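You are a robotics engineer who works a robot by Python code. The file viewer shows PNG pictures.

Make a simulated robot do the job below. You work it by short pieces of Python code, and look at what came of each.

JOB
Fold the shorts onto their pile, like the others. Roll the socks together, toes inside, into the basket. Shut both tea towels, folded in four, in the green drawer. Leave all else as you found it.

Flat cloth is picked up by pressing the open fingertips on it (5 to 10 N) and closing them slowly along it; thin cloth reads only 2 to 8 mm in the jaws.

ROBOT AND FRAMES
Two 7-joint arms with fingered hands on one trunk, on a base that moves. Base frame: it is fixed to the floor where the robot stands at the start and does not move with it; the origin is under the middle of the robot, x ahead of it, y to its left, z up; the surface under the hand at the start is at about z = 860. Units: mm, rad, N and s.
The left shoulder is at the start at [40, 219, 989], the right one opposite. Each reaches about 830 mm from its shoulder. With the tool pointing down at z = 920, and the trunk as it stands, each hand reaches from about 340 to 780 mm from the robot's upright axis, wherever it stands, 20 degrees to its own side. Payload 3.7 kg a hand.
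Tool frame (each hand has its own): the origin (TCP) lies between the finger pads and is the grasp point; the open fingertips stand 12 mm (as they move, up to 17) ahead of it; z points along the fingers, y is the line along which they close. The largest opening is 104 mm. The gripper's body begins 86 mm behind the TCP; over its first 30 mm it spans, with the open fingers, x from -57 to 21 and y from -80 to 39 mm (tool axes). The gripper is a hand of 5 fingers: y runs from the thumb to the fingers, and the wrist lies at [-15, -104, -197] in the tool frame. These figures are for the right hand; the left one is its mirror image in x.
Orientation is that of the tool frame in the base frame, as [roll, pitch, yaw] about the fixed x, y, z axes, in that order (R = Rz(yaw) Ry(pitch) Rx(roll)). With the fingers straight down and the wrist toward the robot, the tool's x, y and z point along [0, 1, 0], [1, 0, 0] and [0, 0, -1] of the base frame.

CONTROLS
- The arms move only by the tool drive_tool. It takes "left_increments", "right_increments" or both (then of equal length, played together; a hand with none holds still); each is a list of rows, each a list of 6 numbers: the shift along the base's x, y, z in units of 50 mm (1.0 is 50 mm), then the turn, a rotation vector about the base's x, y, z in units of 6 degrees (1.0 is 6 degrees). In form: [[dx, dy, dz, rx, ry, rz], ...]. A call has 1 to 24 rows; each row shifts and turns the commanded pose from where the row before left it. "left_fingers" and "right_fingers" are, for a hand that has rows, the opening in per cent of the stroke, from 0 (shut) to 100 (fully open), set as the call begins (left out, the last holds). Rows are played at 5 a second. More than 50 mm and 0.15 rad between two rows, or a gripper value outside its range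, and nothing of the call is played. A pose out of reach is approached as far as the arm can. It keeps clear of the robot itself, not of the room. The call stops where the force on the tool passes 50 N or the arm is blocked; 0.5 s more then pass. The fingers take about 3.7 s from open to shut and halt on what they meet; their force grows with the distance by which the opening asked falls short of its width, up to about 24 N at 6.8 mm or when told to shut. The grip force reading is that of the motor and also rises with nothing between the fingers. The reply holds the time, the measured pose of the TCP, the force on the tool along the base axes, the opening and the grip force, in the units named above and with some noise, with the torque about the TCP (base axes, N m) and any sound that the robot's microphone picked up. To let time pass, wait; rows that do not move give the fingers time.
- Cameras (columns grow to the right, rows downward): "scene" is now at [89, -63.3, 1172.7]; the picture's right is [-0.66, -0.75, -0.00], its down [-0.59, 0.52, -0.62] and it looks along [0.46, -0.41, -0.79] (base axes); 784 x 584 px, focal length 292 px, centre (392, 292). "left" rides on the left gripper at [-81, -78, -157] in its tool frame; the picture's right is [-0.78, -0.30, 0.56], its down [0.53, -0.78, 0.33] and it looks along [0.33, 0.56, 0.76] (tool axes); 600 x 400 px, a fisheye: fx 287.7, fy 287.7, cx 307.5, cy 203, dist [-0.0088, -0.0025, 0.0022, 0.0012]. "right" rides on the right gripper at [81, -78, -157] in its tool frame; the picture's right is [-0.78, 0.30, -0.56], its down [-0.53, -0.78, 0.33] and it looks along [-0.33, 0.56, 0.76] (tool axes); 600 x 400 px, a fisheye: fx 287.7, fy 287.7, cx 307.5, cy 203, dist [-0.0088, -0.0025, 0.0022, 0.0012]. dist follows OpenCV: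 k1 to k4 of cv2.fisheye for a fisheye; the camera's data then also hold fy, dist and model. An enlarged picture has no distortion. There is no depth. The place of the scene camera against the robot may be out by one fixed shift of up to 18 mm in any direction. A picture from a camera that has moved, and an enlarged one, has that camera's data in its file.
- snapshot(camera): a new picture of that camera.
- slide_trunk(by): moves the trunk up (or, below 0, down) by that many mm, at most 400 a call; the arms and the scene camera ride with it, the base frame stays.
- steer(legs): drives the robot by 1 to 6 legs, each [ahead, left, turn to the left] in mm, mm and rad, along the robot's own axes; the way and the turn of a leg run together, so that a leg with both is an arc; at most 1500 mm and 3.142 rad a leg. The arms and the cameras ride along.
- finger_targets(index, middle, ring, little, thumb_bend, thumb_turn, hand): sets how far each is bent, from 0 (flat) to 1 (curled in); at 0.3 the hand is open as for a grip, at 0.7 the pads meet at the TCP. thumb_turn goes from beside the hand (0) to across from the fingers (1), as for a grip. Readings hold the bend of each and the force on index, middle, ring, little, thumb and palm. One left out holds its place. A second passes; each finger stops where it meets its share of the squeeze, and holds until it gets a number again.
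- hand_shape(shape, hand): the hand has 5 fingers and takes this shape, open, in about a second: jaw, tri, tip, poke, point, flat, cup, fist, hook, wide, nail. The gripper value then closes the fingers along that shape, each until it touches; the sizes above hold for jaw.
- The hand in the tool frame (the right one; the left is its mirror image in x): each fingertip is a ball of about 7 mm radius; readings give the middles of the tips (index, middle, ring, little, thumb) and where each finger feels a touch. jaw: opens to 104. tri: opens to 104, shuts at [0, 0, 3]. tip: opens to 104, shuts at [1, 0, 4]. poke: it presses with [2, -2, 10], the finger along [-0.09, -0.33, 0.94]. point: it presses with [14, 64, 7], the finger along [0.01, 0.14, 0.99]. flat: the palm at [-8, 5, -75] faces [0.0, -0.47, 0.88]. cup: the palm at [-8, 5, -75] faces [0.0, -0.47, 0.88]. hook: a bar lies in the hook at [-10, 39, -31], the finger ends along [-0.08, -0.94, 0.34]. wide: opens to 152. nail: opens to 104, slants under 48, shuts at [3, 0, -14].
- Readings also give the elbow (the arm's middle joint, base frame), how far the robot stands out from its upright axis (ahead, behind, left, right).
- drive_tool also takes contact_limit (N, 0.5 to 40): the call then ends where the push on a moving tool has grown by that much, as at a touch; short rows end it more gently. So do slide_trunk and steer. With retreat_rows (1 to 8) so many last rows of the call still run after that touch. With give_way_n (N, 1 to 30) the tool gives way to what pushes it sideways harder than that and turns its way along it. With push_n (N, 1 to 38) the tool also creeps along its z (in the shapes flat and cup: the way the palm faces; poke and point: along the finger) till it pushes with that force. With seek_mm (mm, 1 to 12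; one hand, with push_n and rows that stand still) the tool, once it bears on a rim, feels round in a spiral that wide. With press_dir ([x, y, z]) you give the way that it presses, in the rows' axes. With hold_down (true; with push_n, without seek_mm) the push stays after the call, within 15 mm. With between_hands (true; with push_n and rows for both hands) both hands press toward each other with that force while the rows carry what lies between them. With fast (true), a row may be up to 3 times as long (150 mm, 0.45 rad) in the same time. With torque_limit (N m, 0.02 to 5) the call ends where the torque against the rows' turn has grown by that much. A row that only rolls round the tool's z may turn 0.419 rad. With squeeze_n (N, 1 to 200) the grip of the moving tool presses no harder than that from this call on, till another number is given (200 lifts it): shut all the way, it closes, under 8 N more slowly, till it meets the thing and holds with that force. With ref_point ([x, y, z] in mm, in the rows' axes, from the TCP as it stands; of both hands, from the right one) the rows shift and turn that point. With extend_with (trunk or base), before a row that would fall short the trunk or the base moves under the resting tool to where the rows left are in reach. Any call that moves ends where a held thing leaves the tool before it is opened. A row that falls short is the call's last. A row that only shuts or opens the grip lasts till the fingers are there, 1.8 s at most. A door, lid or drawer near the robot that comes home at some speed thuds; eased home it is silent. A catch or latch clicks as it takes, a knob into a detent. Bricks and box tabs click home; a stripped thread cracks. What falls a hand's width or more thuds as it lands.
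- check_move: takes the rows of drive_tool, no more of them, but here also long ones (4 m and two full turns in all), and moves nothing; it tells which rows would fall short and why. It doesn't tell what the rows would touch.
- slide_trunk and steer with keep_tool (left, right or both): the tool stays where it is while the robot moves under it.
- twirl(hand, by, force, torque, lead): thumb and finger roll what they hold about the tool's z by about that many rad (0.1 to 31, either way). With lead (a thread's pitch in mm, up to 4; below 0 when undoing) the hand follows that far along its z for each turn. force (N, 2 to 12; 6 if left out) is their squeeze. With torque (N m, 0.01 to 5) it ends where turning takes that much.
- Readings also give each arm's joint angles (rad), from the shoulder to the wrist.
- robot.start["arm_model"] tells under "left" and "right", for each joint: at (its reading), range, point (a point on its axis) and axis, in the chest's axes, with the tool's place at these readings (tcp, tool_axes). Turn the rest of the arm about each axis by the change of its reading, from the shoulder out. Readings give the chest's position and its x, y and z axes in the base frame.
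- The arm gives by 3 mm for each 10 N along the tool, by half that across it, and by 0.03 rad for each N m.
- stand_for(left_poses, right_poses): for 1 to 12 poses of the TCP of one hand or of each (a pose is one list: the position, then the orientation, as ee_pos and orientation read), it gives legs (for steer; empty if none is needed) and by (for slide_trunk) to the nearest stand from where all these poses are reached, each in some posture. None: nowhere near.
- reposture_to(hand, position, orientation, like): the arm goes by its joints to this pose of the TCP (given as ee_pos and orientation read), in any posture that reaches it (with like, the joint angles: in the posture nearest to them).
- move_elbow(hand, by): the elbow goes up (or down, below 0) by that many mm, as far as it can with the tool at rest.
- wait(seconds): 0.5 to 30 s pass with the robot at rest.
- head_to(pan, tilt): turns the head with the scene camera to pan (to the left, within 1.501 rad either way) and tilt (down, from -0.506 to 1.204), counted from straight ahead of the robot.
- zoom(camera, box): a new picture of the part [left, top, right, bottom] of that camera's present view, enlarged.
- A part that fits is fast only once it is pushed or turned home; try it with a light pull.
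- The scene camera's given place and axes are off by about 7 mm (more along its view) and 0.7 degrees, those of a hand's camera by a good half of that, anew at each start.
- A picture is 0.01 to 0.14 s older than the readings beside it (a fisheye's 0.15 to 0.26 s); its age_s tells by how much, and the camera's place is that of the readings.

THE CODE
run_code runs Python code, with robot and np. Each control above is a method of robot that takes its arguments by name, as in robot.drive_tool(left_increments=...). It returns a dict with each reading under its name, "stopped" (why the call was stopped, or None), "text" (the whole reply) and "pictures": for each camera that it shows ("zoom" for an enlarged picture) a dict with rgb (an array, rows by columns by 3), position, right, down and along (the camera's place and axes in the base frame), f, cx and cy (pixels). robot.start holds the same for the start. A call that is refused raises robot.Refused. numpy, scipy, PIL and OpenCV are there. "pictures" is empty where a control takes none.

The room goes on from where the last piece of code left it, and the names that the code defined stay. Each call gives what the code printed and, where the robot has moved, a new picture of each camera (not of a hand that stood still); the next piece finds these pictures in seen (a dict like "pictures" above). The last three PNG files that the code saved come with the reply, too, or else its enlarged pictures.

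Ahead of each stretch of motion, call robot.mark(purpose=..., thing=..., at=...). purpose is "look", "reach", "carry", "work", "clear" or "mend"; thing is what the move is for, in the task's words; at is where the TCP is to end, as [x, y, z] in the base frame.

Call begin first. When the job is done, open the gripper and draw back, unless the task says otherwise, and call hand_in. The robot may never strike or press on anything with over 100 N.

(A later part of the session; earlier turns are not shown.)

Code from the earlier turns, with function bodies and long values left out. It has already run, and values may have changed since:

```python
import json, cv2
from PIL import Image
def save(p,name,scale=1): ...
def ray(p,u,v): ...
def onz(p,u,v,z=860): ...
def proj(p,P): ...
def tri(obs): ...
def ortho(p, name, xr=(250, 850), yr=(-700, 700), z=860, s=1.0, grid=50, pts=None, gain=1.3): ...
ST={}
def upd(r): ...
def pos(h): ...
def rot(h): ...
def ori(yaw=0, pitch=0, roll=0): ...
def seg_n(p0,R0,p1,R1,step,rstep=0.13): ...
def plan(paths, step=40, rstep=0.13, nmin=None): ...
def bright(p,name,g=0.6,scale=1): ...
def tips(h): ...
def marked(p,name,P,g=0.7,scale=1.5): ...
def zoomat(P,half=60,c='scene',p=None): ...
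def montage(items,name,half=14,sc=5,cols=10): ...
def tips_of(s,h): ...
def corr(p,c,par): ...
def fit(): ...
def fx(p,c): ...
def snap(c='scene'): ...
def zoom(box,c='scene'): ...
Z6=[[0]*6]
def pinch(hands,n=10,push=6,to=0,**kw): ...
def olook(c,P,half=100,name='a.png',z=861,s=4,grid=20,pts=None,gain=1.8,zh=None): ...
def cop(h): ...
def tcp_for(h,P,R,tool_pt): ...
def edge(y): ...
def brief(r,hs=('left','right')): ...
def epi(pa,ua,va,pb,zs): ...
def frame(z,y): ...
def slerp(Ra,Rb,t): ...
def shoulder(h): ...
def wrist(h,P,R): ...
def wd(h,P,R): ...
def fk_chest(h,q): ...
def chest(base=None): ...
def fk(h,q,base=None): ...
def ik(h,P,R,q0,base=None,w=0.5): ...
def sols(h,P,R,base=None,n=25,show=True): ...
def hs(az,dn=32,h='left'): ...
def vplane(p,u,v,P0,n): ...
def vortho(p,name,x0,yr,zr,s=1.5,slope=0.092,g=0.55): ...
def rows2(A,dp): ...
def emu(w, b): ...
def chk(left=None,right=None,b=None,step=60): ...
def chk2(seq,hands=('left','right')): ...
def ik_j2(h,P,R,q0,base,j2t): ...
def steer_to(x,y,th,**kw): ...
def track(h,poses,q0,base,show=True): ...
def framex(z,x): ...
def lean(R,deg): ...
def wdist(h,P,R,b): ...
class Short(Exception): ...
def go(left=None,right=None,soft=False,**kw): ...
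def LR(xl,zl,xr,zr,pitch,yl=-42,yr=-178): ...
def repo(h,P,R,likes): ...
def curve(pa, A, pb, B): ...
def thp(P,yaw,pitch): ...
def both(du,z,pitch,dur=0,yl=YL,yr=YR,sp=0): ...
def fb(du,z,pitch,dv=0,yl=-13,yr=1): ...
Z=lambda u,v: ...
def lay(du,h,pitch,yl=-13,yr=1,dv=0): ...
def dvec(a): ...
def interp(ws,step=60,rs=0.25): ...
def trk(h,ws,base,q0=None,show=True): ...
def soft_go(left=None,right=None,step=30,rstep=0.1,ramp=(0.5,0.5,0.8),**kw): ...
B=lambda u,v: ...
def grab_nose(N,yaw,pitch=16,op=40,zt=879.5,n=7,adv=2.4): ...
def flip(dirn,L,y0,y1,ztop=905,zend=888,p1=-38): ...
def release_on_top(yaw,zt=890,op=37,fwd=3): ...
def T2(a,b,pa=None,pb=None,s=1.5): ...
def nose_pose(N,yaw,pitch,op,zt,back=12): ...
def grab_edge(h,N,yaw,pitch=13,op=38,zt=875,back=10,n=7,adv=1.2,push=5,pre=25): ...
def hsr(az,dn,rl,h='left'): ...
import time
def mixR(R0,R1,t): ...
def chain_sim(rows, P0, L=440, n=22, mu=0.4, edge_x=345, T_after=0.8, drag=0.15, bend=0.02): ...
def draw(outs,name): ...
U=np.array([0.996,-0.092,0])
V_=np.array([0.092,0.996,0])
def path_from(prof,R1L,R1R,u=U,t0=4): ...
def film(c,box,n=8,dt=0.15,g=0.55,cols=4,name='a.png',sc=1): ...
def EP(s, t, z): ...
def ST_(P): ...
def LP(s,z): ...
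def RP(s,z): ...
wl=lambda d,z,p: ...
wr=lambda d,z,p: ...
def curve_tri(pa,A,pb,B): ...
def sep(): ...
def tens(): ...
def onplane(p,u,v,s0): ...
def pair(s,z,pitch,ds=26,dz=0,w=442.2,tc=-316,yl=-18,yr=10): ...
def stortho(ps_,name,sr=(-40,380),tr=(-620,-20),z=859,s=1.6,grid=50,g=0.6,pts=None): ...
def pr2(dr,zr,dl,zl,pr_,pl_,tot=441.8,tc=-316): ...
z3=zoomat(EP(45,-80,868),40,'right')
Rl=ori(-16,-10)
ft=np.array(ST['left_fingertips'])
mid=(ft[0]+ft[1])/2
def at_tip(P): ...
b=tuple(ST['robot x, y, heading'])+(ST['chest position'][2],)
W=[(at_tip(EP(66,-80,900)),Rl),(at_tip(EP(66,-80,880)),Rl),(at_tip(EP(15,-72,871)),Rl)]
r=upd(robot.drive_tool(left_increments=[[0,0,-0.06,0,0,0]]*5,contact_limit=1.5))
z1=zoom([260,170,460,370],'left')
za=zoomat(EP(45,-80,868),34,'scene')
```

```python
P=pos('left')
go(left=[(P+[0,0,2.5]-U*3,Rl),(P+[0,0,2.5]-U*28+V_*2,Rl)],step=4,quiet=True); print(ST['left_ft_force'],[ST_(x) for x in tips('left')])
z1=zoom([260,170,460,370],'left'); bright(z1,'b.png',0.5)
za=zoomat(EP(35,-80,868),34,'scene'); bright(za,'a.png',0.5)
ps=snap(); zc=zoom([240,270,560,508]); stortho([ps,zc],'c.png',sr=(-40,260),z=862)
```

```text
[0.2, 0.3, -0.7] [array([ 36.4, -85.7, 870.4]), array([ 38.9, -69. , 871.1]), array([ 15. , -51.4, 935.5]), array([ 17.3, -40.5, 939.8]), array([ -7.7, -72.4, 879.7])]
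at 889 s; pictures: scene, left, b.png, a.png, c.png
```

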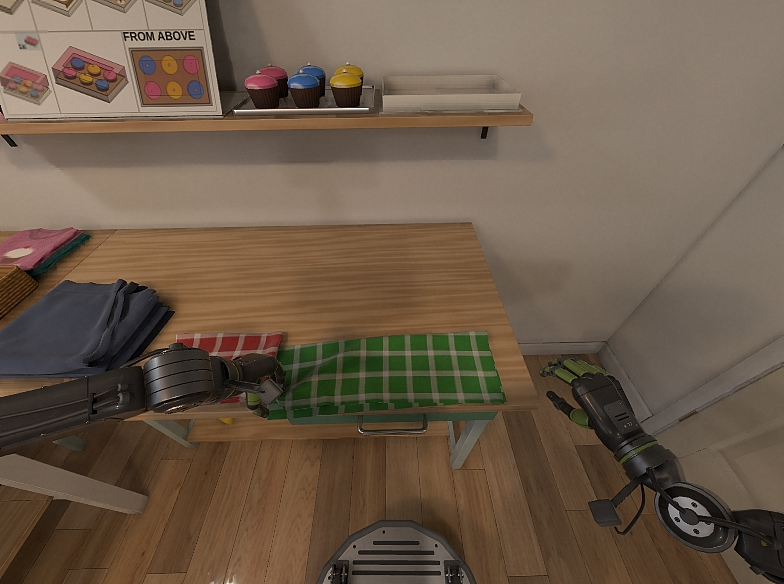

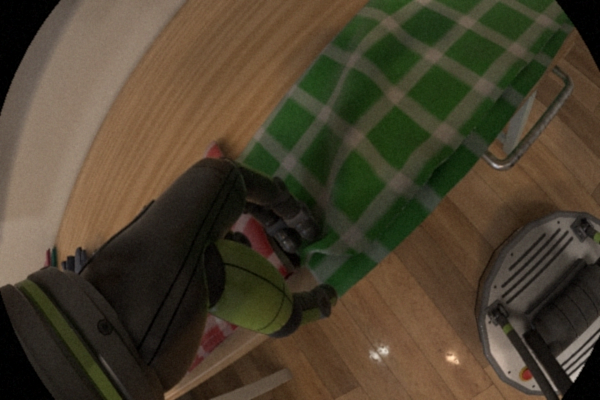

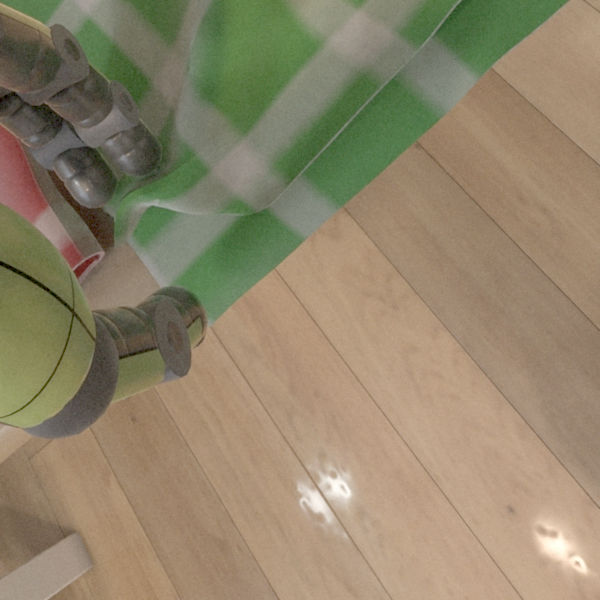

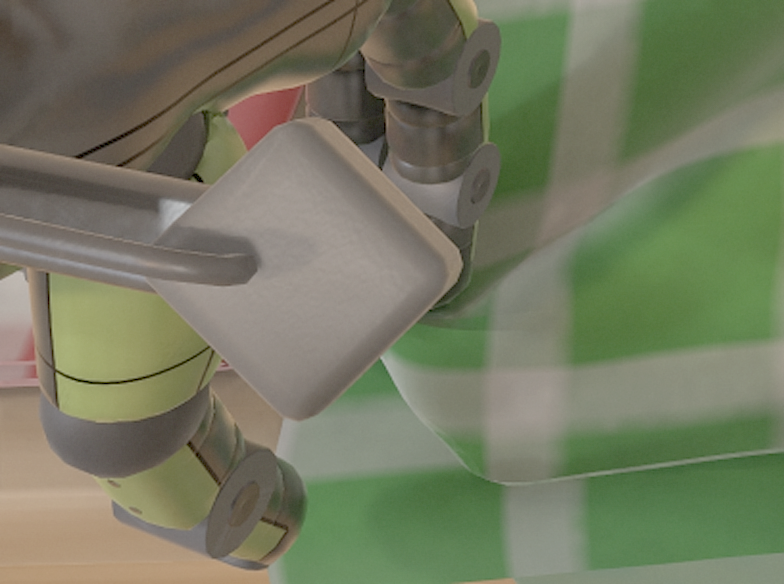

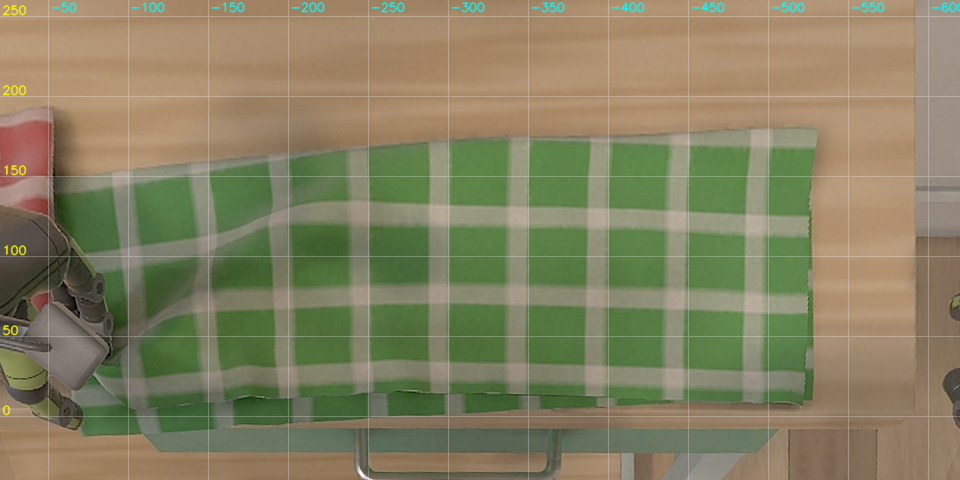

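```python
P=pos('left')
go(left=[(P+[0,0,14]+U*1,Rl),(P+[0,0,14]-U*10+V_*2,Rl),(P+[0,0,1]-U*13+V_*2,Rl)],step=7,quiet=True)
r=upd(robot.drive_tool(left_increments=Z6*7,push_n=4,press_dir=[0,0,-1])); print(r['stopped'],ST['left_ft_force'],[ST_(x) for x in tips('left')])
z0=zoom([260,170,460,370],'left'); bright(z0,'a.png',0.5)
P=pos('left')
robot.mark(purpose='clear',thing='green tea towel',at=(P+[0,0,60]+V_*25+U*20).round().tolist())
go(left=[(P+[0,0,18],Rl),(P+[0,0,60]+V_*25+U*20,Rl)],step=15,quiet=True)
z1=zoom([290,170,450,330],'left'); bright(z1,'b.png',0.5)
ps=snap(); zc=zoom([240,270,560,508]); stortho([ps,zc],'c.png',sr=(-40,260),z=862)
```

```text
None [0.8, 0.1, 3.4] [array([ 23.3, -84.9, 868.1]), array([ 26.4, -68.8, 868.1]), array([  1.8, -50.4, 933.2]), array([  4.2, -39.6, 937.5]), array([-20.7, -71.1, 877.1])]
at 894 s; pictures: scene, left, a.png, b.png, c.png
```

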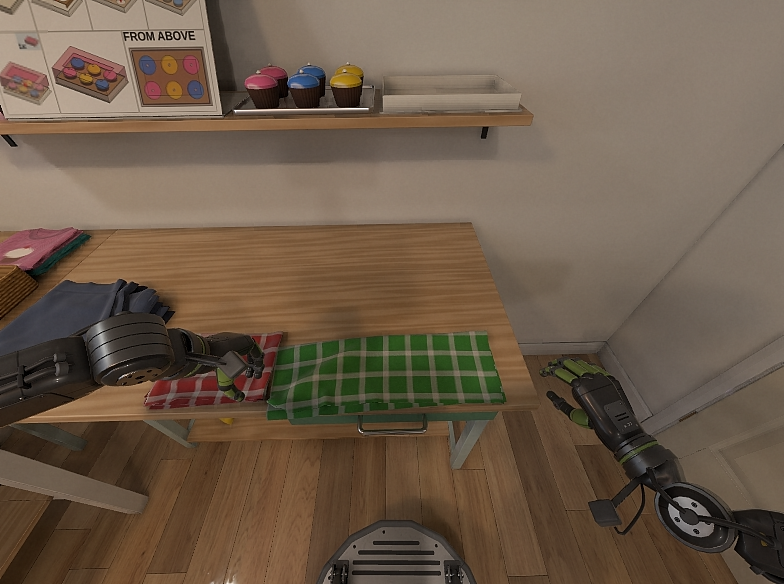

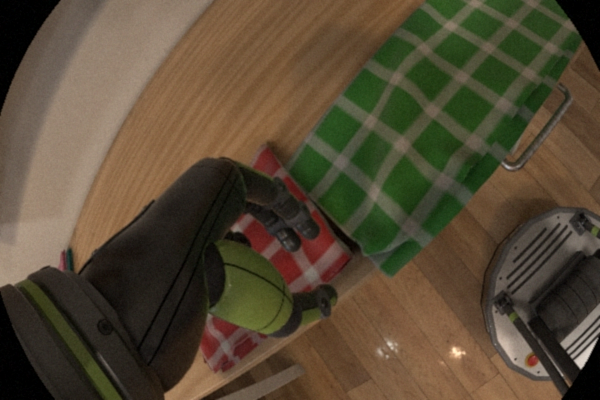

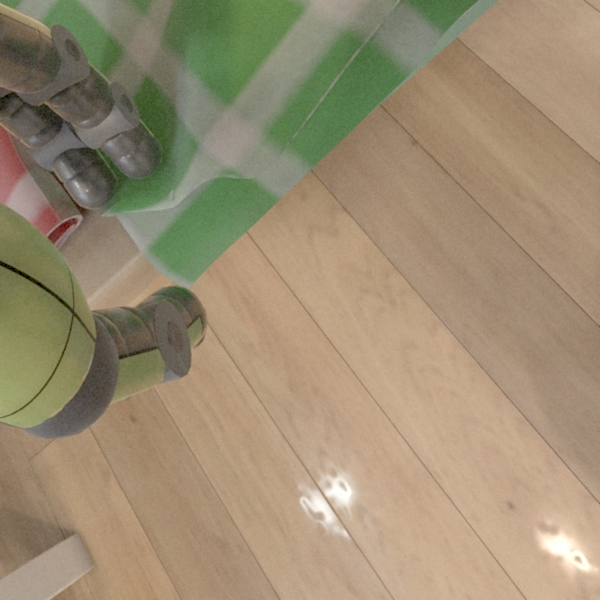

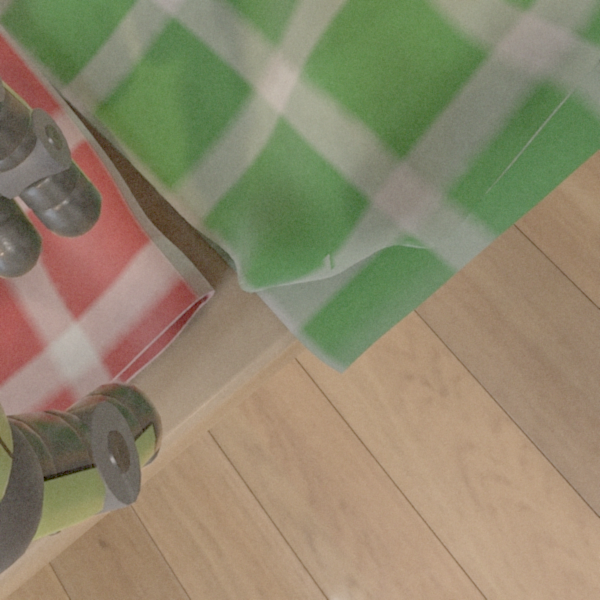

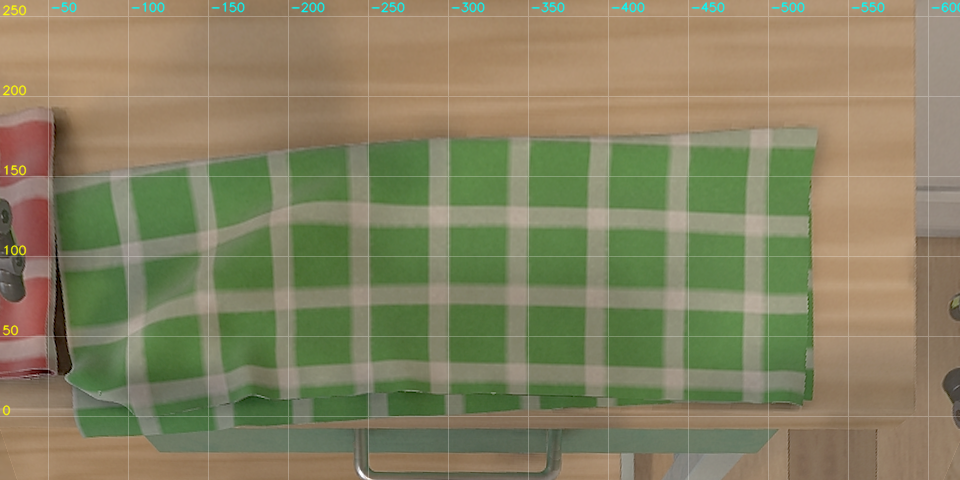

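```python
za=zoomat(EP(18,-85,863),24,'scene'); bright(za,'a.png',0.5)
ims=[zoom([345,215,415,285],'left') for i in range(4)]
z1=ims[0]; avg=np.mean([q['rgb'].astype(float) for q in ims],0); avg=(avg-avg.min())/(np.percentile(avg,99.8)-avg.min())
Image.fromarray((255*np.clip(avg,0,1)**0.8).astype(np.uint8)).save('b.png')
z3=zoomat(EP(18,-85,863),22,'right'); bright(z3,'c.png',0.5)
```

```text
at 894 s; pictures: a.png, b.png, c.png
```

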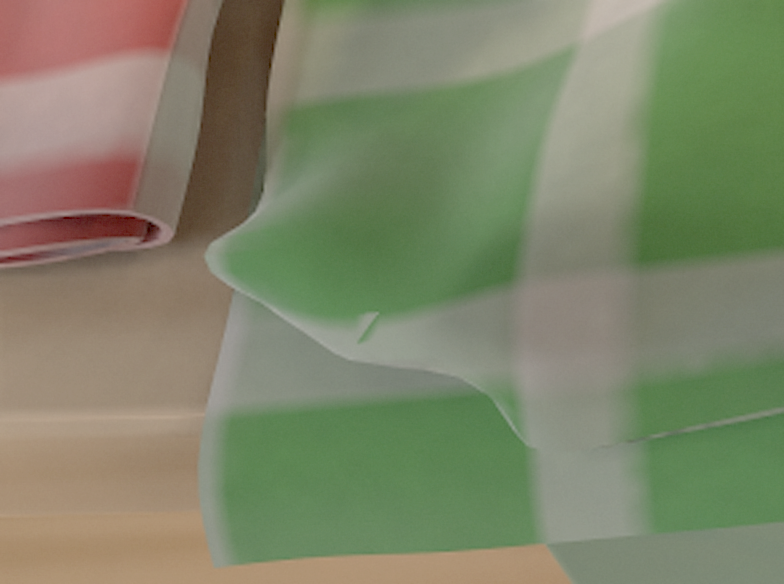

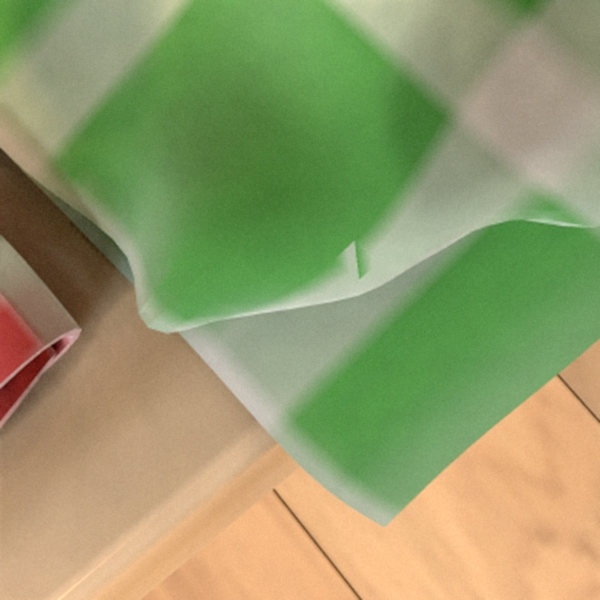

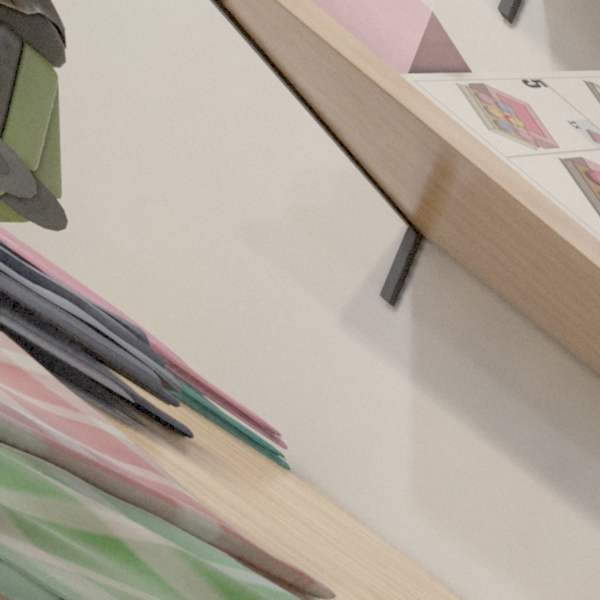

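```python
za=zoom([340,395,450,477]); bright(za,'a.png',0.55)
z1=zoom([480,70,600,190],'left'); bright(z1,'b.png',0.5)
z3=zoom([0,140,130,270],'right'); bright(z3,'c.png',0.5)
```

```text
at 894 s; pictures: a.png, b.png, c.png
```

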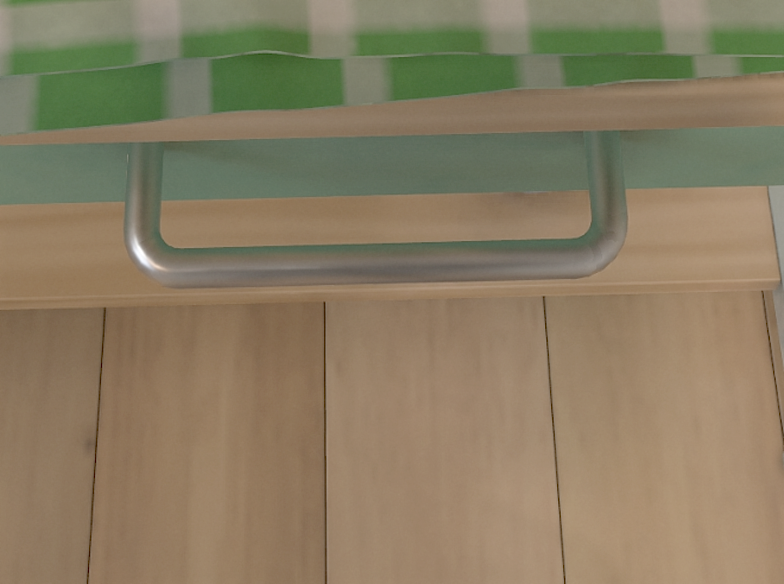

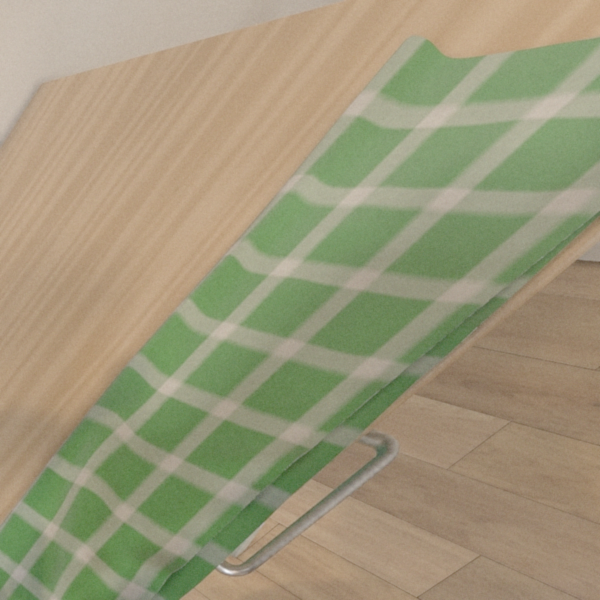

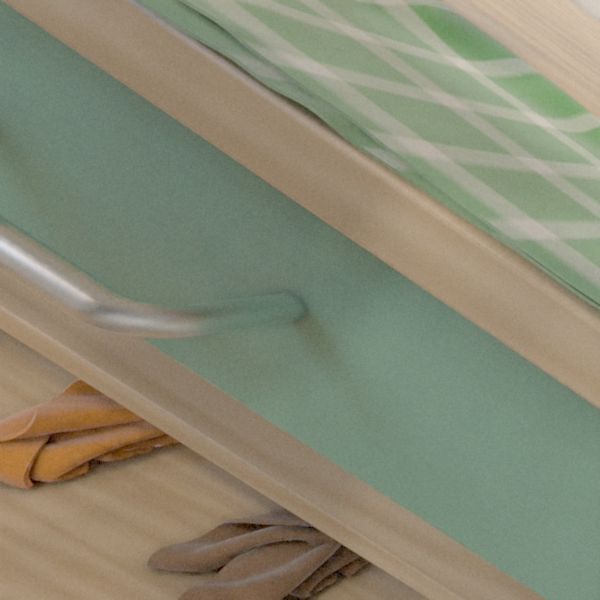

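```python
HL=tri([(za,152,259),(z1,232,571)]); HR=tri([(za,600,250),(z1,391,448),(z3,110,313)])
print(ST_(HL[0]),HL[1],ST_(HR[0]),HR[1])
for t in (-378,-372): 
    d_=ray(z3,300,305); o=np.array(z3['position']); k=(t-ST_(o)[1])/(d_@V_); print('foot',ST_(o+d_*k))
print(ST['right_joint angles'],ST['robot x, y, heading'],ST_(list(ST['robot x, y, heading'][:2])+[0]))
b=tuple(ST['robot x, y, heading'])+(ST['chest position'][2],)
for pt in (55,65):
  for bb in (b,(b[0]-80,b[1]+7,b[2],b[3])):
    Rh=ori(-5.3,pt); print(pt,bb)
    trk('right',[(pos('right'),rot('right')),(EP(-45,-480,880),ori(5,48)),(EP(-65,-340,810),Rh),(EP(5,-305,770),Rh)],bb)
```

```text
[  -5.1 -239.2  767.1] [0.2 0.2] [ -10.2 -370.8  776.6] [1.4 2.  3.1]
foot [  26.6 -378.   776. ]
foot [  32.5 -372.   770. ]
[-0.218, 1.473, -0.792, 2.206, -1.368, -0.806, 2.396] [-23.0, -274.7, -0.111] [-356.2 -308.8    0. ]
55 (-23.0, -274.7, -0.111, 1217.4)
r [ 324. -597.  910.] [-0.11  1.47 -0.91  2.2  -1.36 -0.82  2.4 ] err 0 marg 0.31 elb [ -35. -808. 1172.]
r [ 271. -474.  880.] [-0.18  1.03 -1.1   2.28 -1.41 -1.06  1.88] err 0 marg 0.22 elb [ -60. -754. 1043.]
r [ 264. -333.  810.] [-0.21  0.36 -1.21  1.76 -1.75 -1.25  1.81] err 0 marg 0.36 elb [ -73. -584.  921.]
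r [ 337. -304.  770.] [-0.02  0.2  -1.21  1.47 -1.67 -1.21  1.91] err 0 marg 0.6 elb [ -13. -541.  904.]
55 (-103.0, -267.7, -0.111, 1217.4)
r [ 324. -597.  910.] [-0.18  1.17 -0.46  2.03 -1.16 -0.4   2.14] err 0 marg 0.48 elb [-125. -774. 1087.]
r [ 271. -474.  880.] [-0.23  0.83 -0.71  2.18 -1.2  -0.72  1.71] err 0 marg 0.34 elb [-148. -709.  998.]
r [ 264. -333.  810.] [-0.07  0.32 -1.12  1.7  -1.62 -1.13  1.8 ] err 0 marg 0.45 elb [-109. -568.  912.]
r [ 337. -304.  770.] [ 0.15  0.16 -1.18  1.34 -1.56 -1.13  1.94] err 0 marg 0.56 elb [ -36. -525.  907.]
65 (-23.0, -274.7, -0.111, 1217.4)
r [ 324. -597.  910.] [-0.11  1.47 -0.91  2.2  -1.36 -0.82  2.4 ] err 0 marg 0.31 elb [ -35. -808. 1172.]
r [ 271. -474.  880.] [-0.18  1.03 -1.1   2.28 -1.41 -1.06  1.88] err 0 marg 0.22 elb [ -60. -754. 1043.]
r [ 264. -333.  810.] [-0.16  0.34 -1.26  1.6  -1.93 -1.37  1.97] err 0 marg 0.41 elb [ -59. -577.  916.]
r [ 337. -304.  770.] [ 0.03  0.16 -1.27  1.27 -1.84 -1.36  2.09] err 0 marg 0.56 elb [   3. -529.  903.]
65 (-103.0, -267.7, -0.111, 1217.4)
r [ 324. -597.  910.] [-0.18  1.17 -0.46  2.03 -1.16 -0.4   2.14] err 0 marg 0.48 elb [-125. -774. 1087.]
r [ 271. -474.  880.] [-0.23  0.83 -0.71  2.18 -1.2  -0.72  1.71] err 0 marg 0.34 elb [-148. -709.  998.]
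r [ 264. -333.  810.] [-0.01  0.3  -1.2   1.53 -1.81 -1.26  1.99] err 0 marg 0.49 elb [ -91. -564.  910.]
r [ 337. -304.  770.] [ 0.2   0.11 -1.26  1.13 -1.72 -1.28  2.15] err 0 marg 0.51 elb [ -21. -512.  909.]
at 894 s; pictures: none, as the robot has not moved
```

```python
Rh=ori(-5.3,72); bar=EP(-8,-305,772)
Ph=bar-Rh.apply([-15,3,-13])
zt=Rh.apply([0,0,1])
W=[(EP(-48,-500,885),ori(6,50)),(EP(-70,-380,825),ori(-2,64)),(Ph-zt*62,Rh),(Ph-zt*42,Rh)]
print(ST_(Ph))
trk('right',[(pos('right'),rot('right'))]+W+[(Ph,Rh)],b)
rows=plan({'right':W+[(Ph,Rh)]},35,0.12,None); c=robot.check_move(right_increments=rows['right']); print(len(rows['right']),c['text'][:600])
```

```text
[   3.4 -290.1  765.1]
r [ 324. -597.  910.] [-0.11  1.47 -0.91  2.2  -1.36 -0.82  2.4 ] err 0 marg 0.31 elb [ -35. -808. 1172.]
r [ 266. -494.  885.] [-0.18  1.12 -1.12  2.27 -1.49 -1.08  2.01] err 0 marg 0.24 elb [ -57. -769. 1066.]
r [ 255. -372.  825.] [-0.18  0.51 -1.25  1.76 -1.9  -1.32  1.99] err 0 marg 0.37 elb [ -67. -629.  937.]
r [ 278. -284.  784.] [-0.06  0.12 -1.32  1.22 -2.01 -1.52  2.11] err 0 marg 0.49 elb [ -25. -513.  902.]
r [ 297. -285.  778.] [-0.02  0.11 -1.32  1.17 -1.98 -1.51  2.14] err 0 marg 0.5 elb [ -11. -509.  901.]
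r [ 337. -289.  765.] [ 0.07  0.06 -1.32  1.04 -1.92 -1.49  2.21] err 0 marg 0.46 elb [  19. -498.  902.]
14 every row is in reach
right fingertips at the last pose, as now bent (base frame): [[347.0, -284.0, 784.0], [346.0, -301.0, 784.0], [341.0, -317.0, 784.0], [327.0, -331.0, 791.0], [333.0, -289.0, 743.0]]
at 894 s; pictures: scene
```

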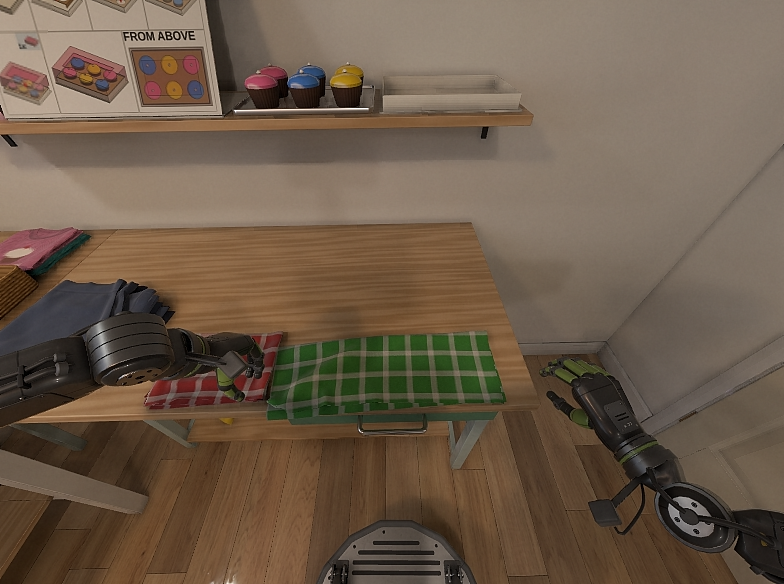

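```python
robot.mark(purpose='reach',thing='green drawer handle',at=Ph.round().tolist())
W=[(EP(-35,-560,903),ori(8,47)),(EP(-60,-480,875),ori(4,53)),(EP(-72,-375,822),ori(-2,65)),(Ph-zt*60,Rh),(Ph-zt*40,Rh)]
go(right=W,rf=27,step=32,rstep=0.12)
z3=zoom([190,150,390,350],'right'); bright(z3,'c.png',0.5)
za=zoom([340,395,450,477]); bright(za,'a.png',0.55)
im=(255*(z3['rgb']/255.)**0.5).astype(np.uint8).copy()
for t in range(-370,-230,20):
    u,v=proj(z3,EP(-8,t,772))[0]
    if np.isfinite(u): cv2.circle(im,(int(u),int(v)),3,(255,0,0),1)
Image.fromarray(im).save('c.png')
im=(255*(za['rgb']/255.)**0.5).astype(np.uint8).copy()
for P_ in [EP(-8,t,772) for t in range(-370,-230,20)]+list(tips('right')):
    u,v=proj(za,P_)[0]; cv2.circle(im,(int(u),int(v)),3,(255,0,0),1)
Image.fromarray(im).save('a.png')
```

```text
t 897.7 stopped: None
  right [299.0, -284.6, 777.9] y [ 0.31 -0.03  0.95] z [ 0.95 -0.09 -0.31] F [0.6, 0.0, 0.3] w 28.2 gf 0.1 ff [0.0, 0.1, 0.1, 0.0, 0.0, 0.0] elb [-32.1, -499.1, 900.9]
  >> stops so far: 4, the hardest at 55 N
at 898 s; pictures: scene, right, c.png, a.png
```

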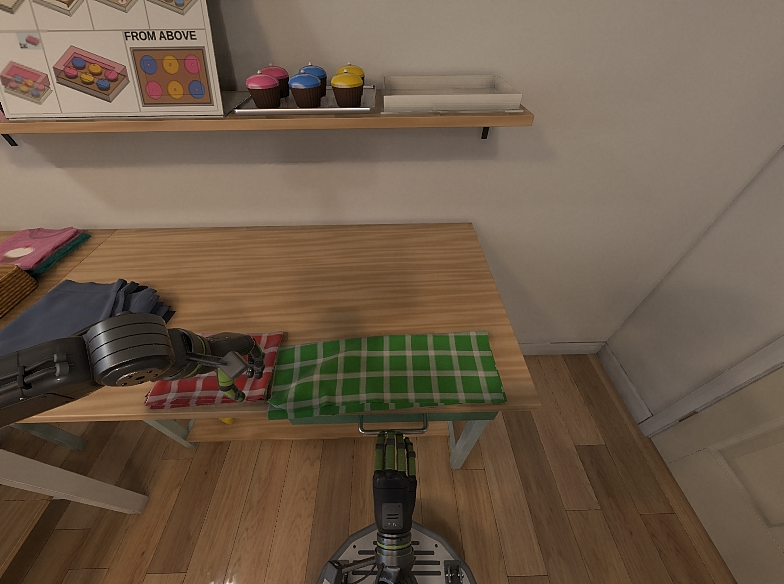

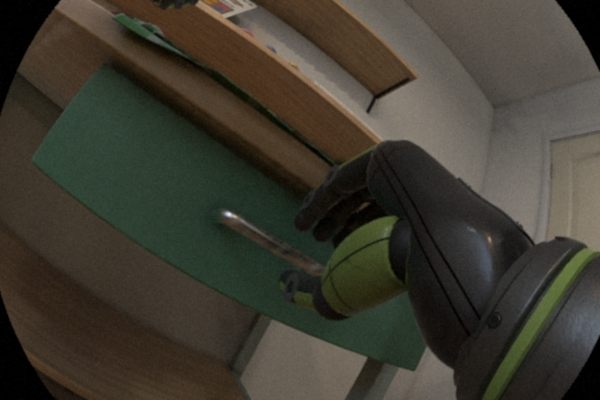

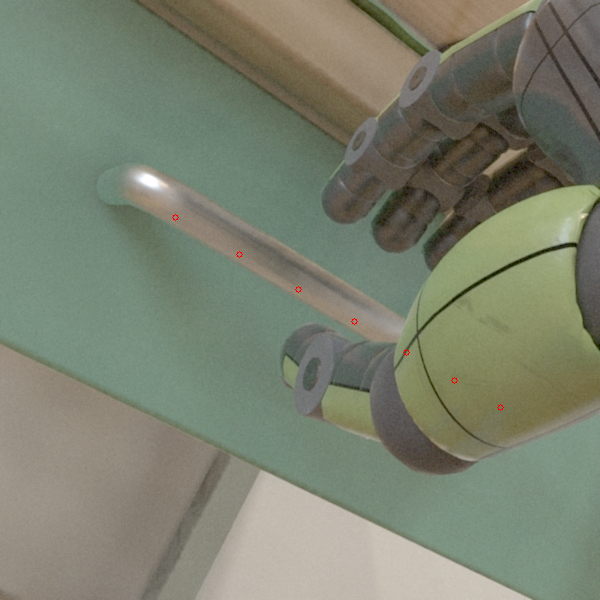

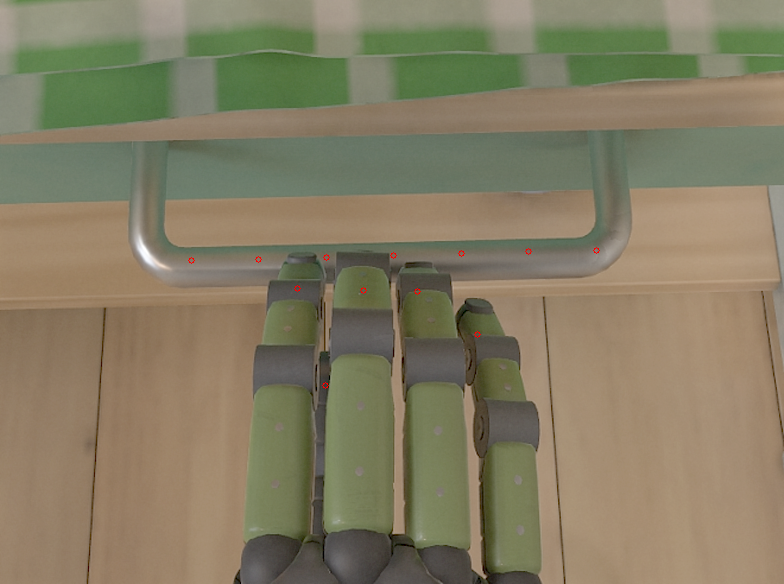

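```python
bar=EP(-10,-305,777); Ph=bar-Rh.apply([-15,3,-12])
dP=Ph-pos('right'); n=6
r=upd(robot.drive_tool(right_increments=[list(dP/50/n)+[0,0,0]]*n,contact_limit=5)); brief(r,('right',))
if not r['stopped']:
    r=upd(robot.drive_tool(right_increments=Z6*7,right_fingers=0,squeeze_n=10)); brief(r,('right',)); print(ST['right_fingertips'],[ST_(x) for x in tips('right')])
z3=zoom([190,150,390,350],'right'); bright(z3,'c.png',0.5)
za=zoom([340,395,450,477]); bright(za,'a.png',0.55)
```

```text
t 900.1 stopped: None
  right [333.5, -289.3, 769.9] y [ 0.31 -0.03  0.95] z [ 0.95 -0.09 -0.31] F [0.5, 0.2, 0.1] w 28.2 gf 0.0 ff [0.1, 0.0, 0.1, 0.0, 0.1, 0.0] elb [-8.1, -493.1, 900.1]
  >> stops so far: 4, the hardest at 55 N
t 902.5 stopped: None
  right [334.1, -289.6, 771.2] y [ 0.31 -0.03  0.95] z [ 0.95 -0.09 -0.31] F [3.2, -0.5, 3.5] w 0.0 gf 10.3 ff [10.2, 0.0, 0.6, 1.5, 10.2, 0.0] elb [-8.1, -493.1, 900.1]
  >> left_mean force: [-0.04, 0.36, -0.69]
  >> right_mean force: [1.37, 0.0, 1.36]
  >> right_touch: [[7.1, 4.4, -11.8], -, [-27.7, 1.3, -7.3], [-43.1, 3.7, -12.2], [-0.2, -5.6, -8.0]]
  >> stops so far: 4, the hardest at 55 N
[[6.5, 5.4, 5.4], [-10.0, 0.4, 2.4], [-27.9, 3.6, 0.2], [-43.6, 9.3, -11.8], [0.6, -7.1, 3.4]] [array([   7.7, -284.3,  774.6]), array([   3.2, -300.8,  770.9]), array([   2. , -318.7,  774.7]), array([  -7.7, -334.3,  783.9]), array([   1.9, -290.3,  763.4])]
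at 902 s; pictures: scene, right, c.png, a.png
```

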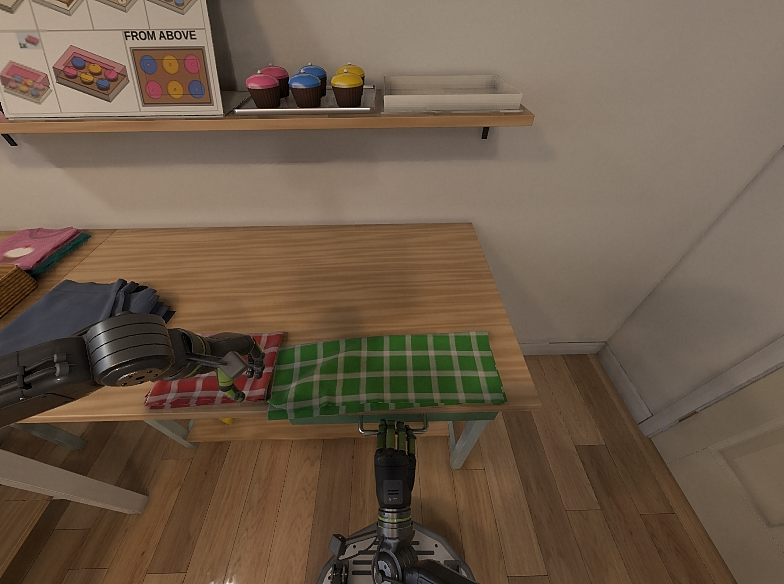

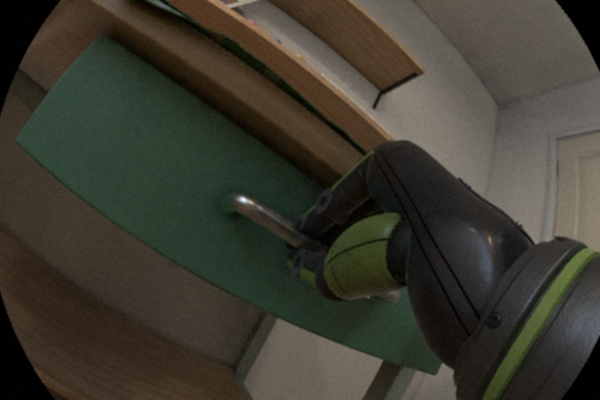

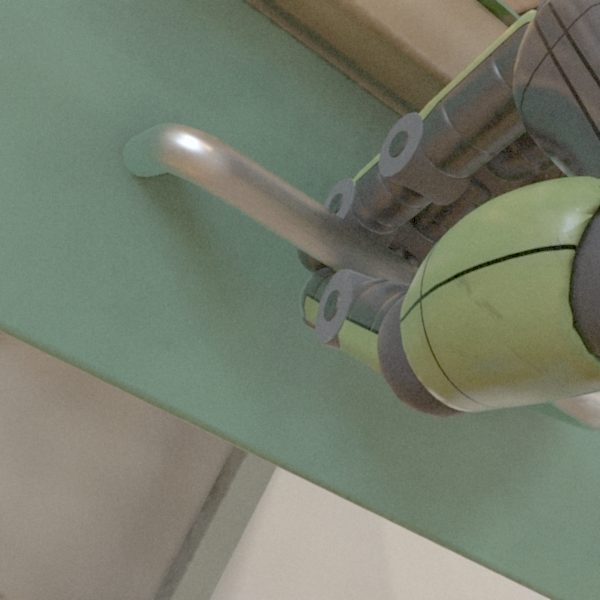

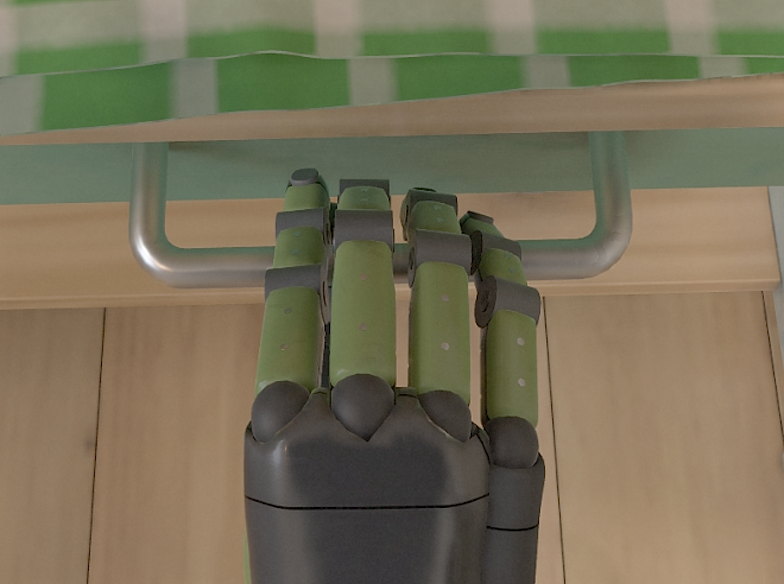

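```python
P0=pos('right')
robot.mark(purpose='work',thing='pull the green drawer open',at=(P0-U*280).round().tolist())
rows=[list(-U*8/50)+[0,0,0]]*5
print(robot.check_move(right_increments=rows)['text'][:100])
r=upd(robot.drive_tool(right_increments=rows,squeeze_n=16,contact_limit=30)); brief(r,('right',)); print(ST_(pos('right')),ST['right_fingertips'])
za=zoom([280,380,510,551]); bright(za,'a.png',0.55)
```

```text
every row is in reach
right fingertips at the last pose, as now bent (base frame): [[300.0, -280.0, 
t 904.5 stopped: None
  right [300.1, -287.9, 771.0] y [ 0.31 -0.02  0.95] z [ 0.95 -0.09 -0.31] F [14.4, -1.4, 2.9] w 0.0 gf 16.3 ff [13.0, 2.0, 2.4, 4.8, 15.6, 0.0] elb [-28.9, -499.0, 900.9]
  >> right_touch: [[8.1, 2.5, -3.3], [-8.2, -0.6, -3.5], [-26.9, 3.6, -5.4], [-42.2, 5.0, -11.2], [2.3, -4.9, -6.0]]
  >> stops so far: 4, the hardest at 55 N
[ -33.2 -292.3  771. ] [[7.3, 3.2, 4.7], [-10.5, -0.6, 1.9], [-27.0, 2.9, -0.1], [-43.6, 9.3, -11.8], [1.5, -6.5, 2.3]]
at 905 s; pictures: scene, right, a.png
```

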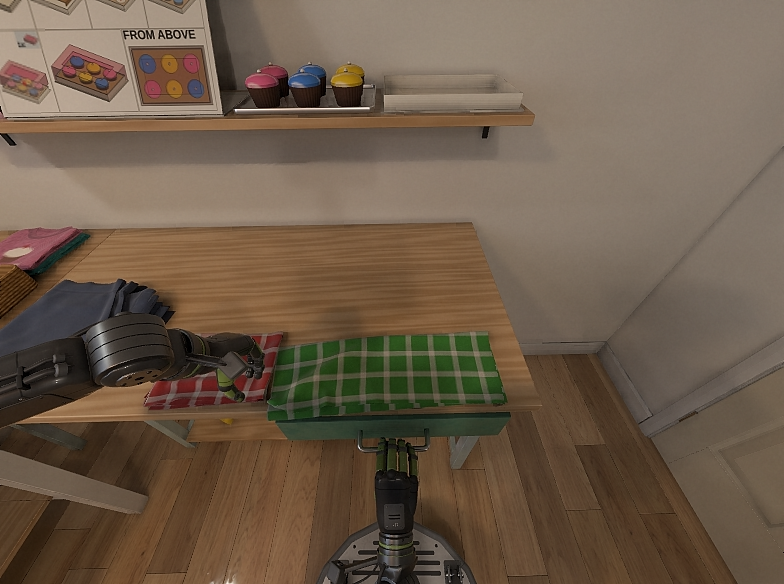

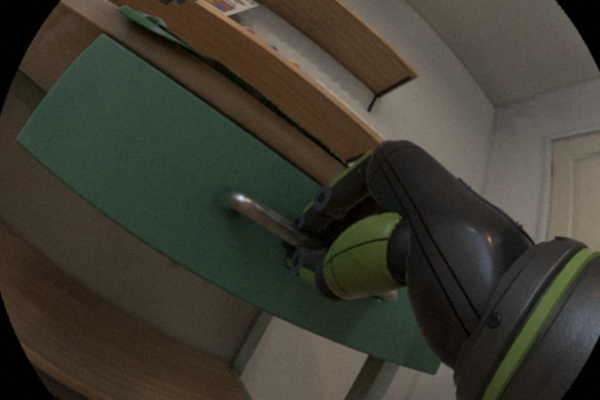

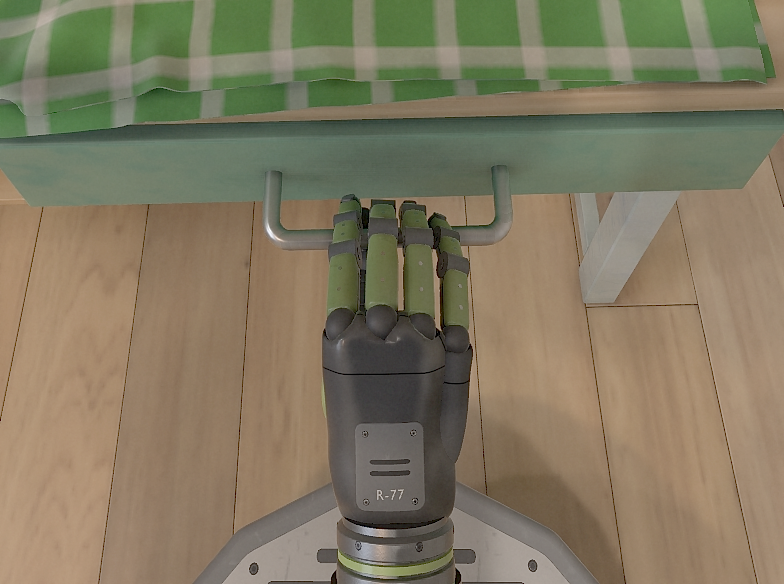

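```python
bx,by,bh=ST['robot x, y, heading']
r=steer_to(bx-U[0]*130,by-U[1]*130,bh,contact_limit=16); brief(r,('right',)); print(ST_(pos('right')),ST['right_fingertips'])
za=zoom([260,330,530,531]); bright(za,'a.png',0.55)
```

```text
base [-148.2, -261.7, -0.114] None
t 908.0 stopped: None
  right [171.1, -274.5, 771.0] y [ 0.31 -0.02  0.95] z [ 0.95 -0.09 -0.31] F [13.1, 0.3, 3.1] w 0.0 gf 16.5 ff [12.5, 0.1, 2.2, 5.2, 17.1, 0.0] elb [-157.0, -486.1, 901.0]
  >> right_touch: [[5.6, 5.1, -10.7], -, [-27.9, 3.2, -6.5], [-42.8, 4.7, -10.9], [0.4, -6.1, -6.4]]
  >> stops so far: 4, the hardest at 55 N
[-162.9 -290.8  771. ] [[4.7, 5.1, 5.5], [-11.5, -0.5, 1.3], [-27.3, 3.7, -0.4], [-43.6, 9.3, -11.8], [-0.1, -6.1, 1.2]]
at 908 s; pictures: scene, right, left, a.png
```

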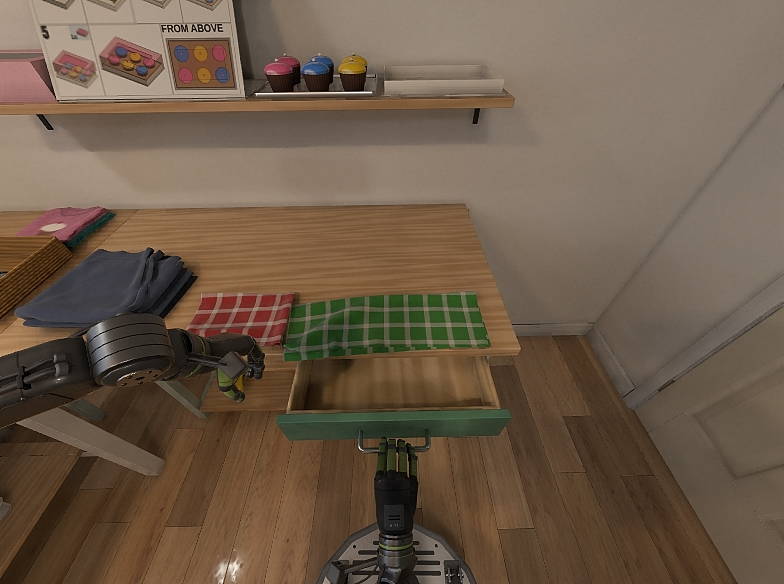

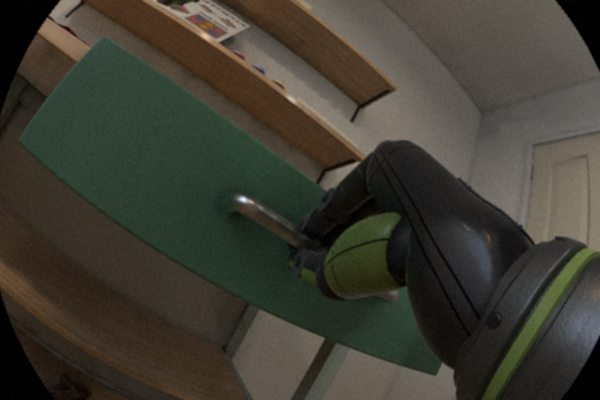

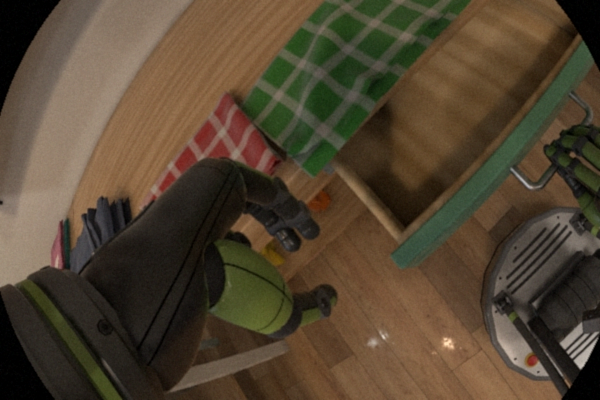

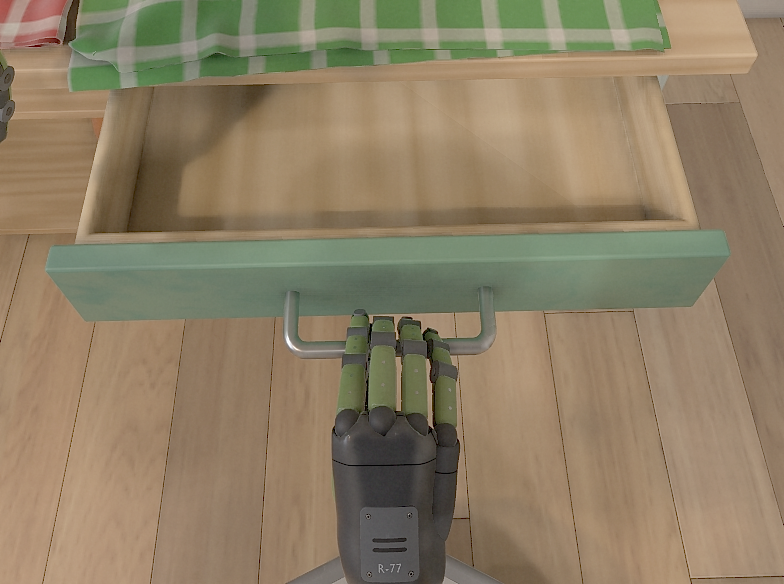

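```python
bx,by,bh=ST['robot x, y, heading']
r=steer_to(bx-U[0]*138,by-U[1]*138,bh,contact_limit=10); brief(r,('right',)); print(ST_(pos('right')),ST['right_fingertips'])
za=zoom([260,280,530,481]); bright(za,'a.png',0.55)
z1=zoom([330,0,600,270],'left'); bright(z1,'b.png',0.5)
```

```text
base [-153.8, -263.2, -0.115] stopped in leg 1: the force on the tool changed by as much as was asked; the commanded pose now lies on the row's line, as far along as the tool got
t 910.1 stopped: stopped in leg 1: the force on the tool changed by as much as was asked; the commanded pose now lies on the row's line, as far along as the tool got
  right [170.7, -274.5, 771.7] y [ 0.31 -0.01  0.95] z [ 0.95 -0.1  -0.31] F [0.3, 0.8, 0.3] w 0.0 gf 15.8 ff [8.2, 0.0, 1.1, 4.1, 16.7, 0.1] elb [-159.0, -486.9, 901.3]
  >> right_touch: [[7.0, 3.5, -11.7], -, [-28.1, 1.3, -7.0], [-43.0, 3.1, -11.7], [0.7, -5.6, -7.2]]
  >> stops so far: 4, the hardest at 55 N
  >> stopped in leg 1: the force on the tool changed by as much as was asked; the commanded pose now lies on the row's line, as far along as the tool got
[-163.3 -290.8  771.7] [[4.3, 4.0, 3.7], [-11.5, -1.1, 2.2], [-26.2, 1.0, -0.2], [-42.1, 6.7, -11.4], [0.6, -6.5, 3.0]]
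at 910 s; pictures: scene, right, left, a.png, b.png
```

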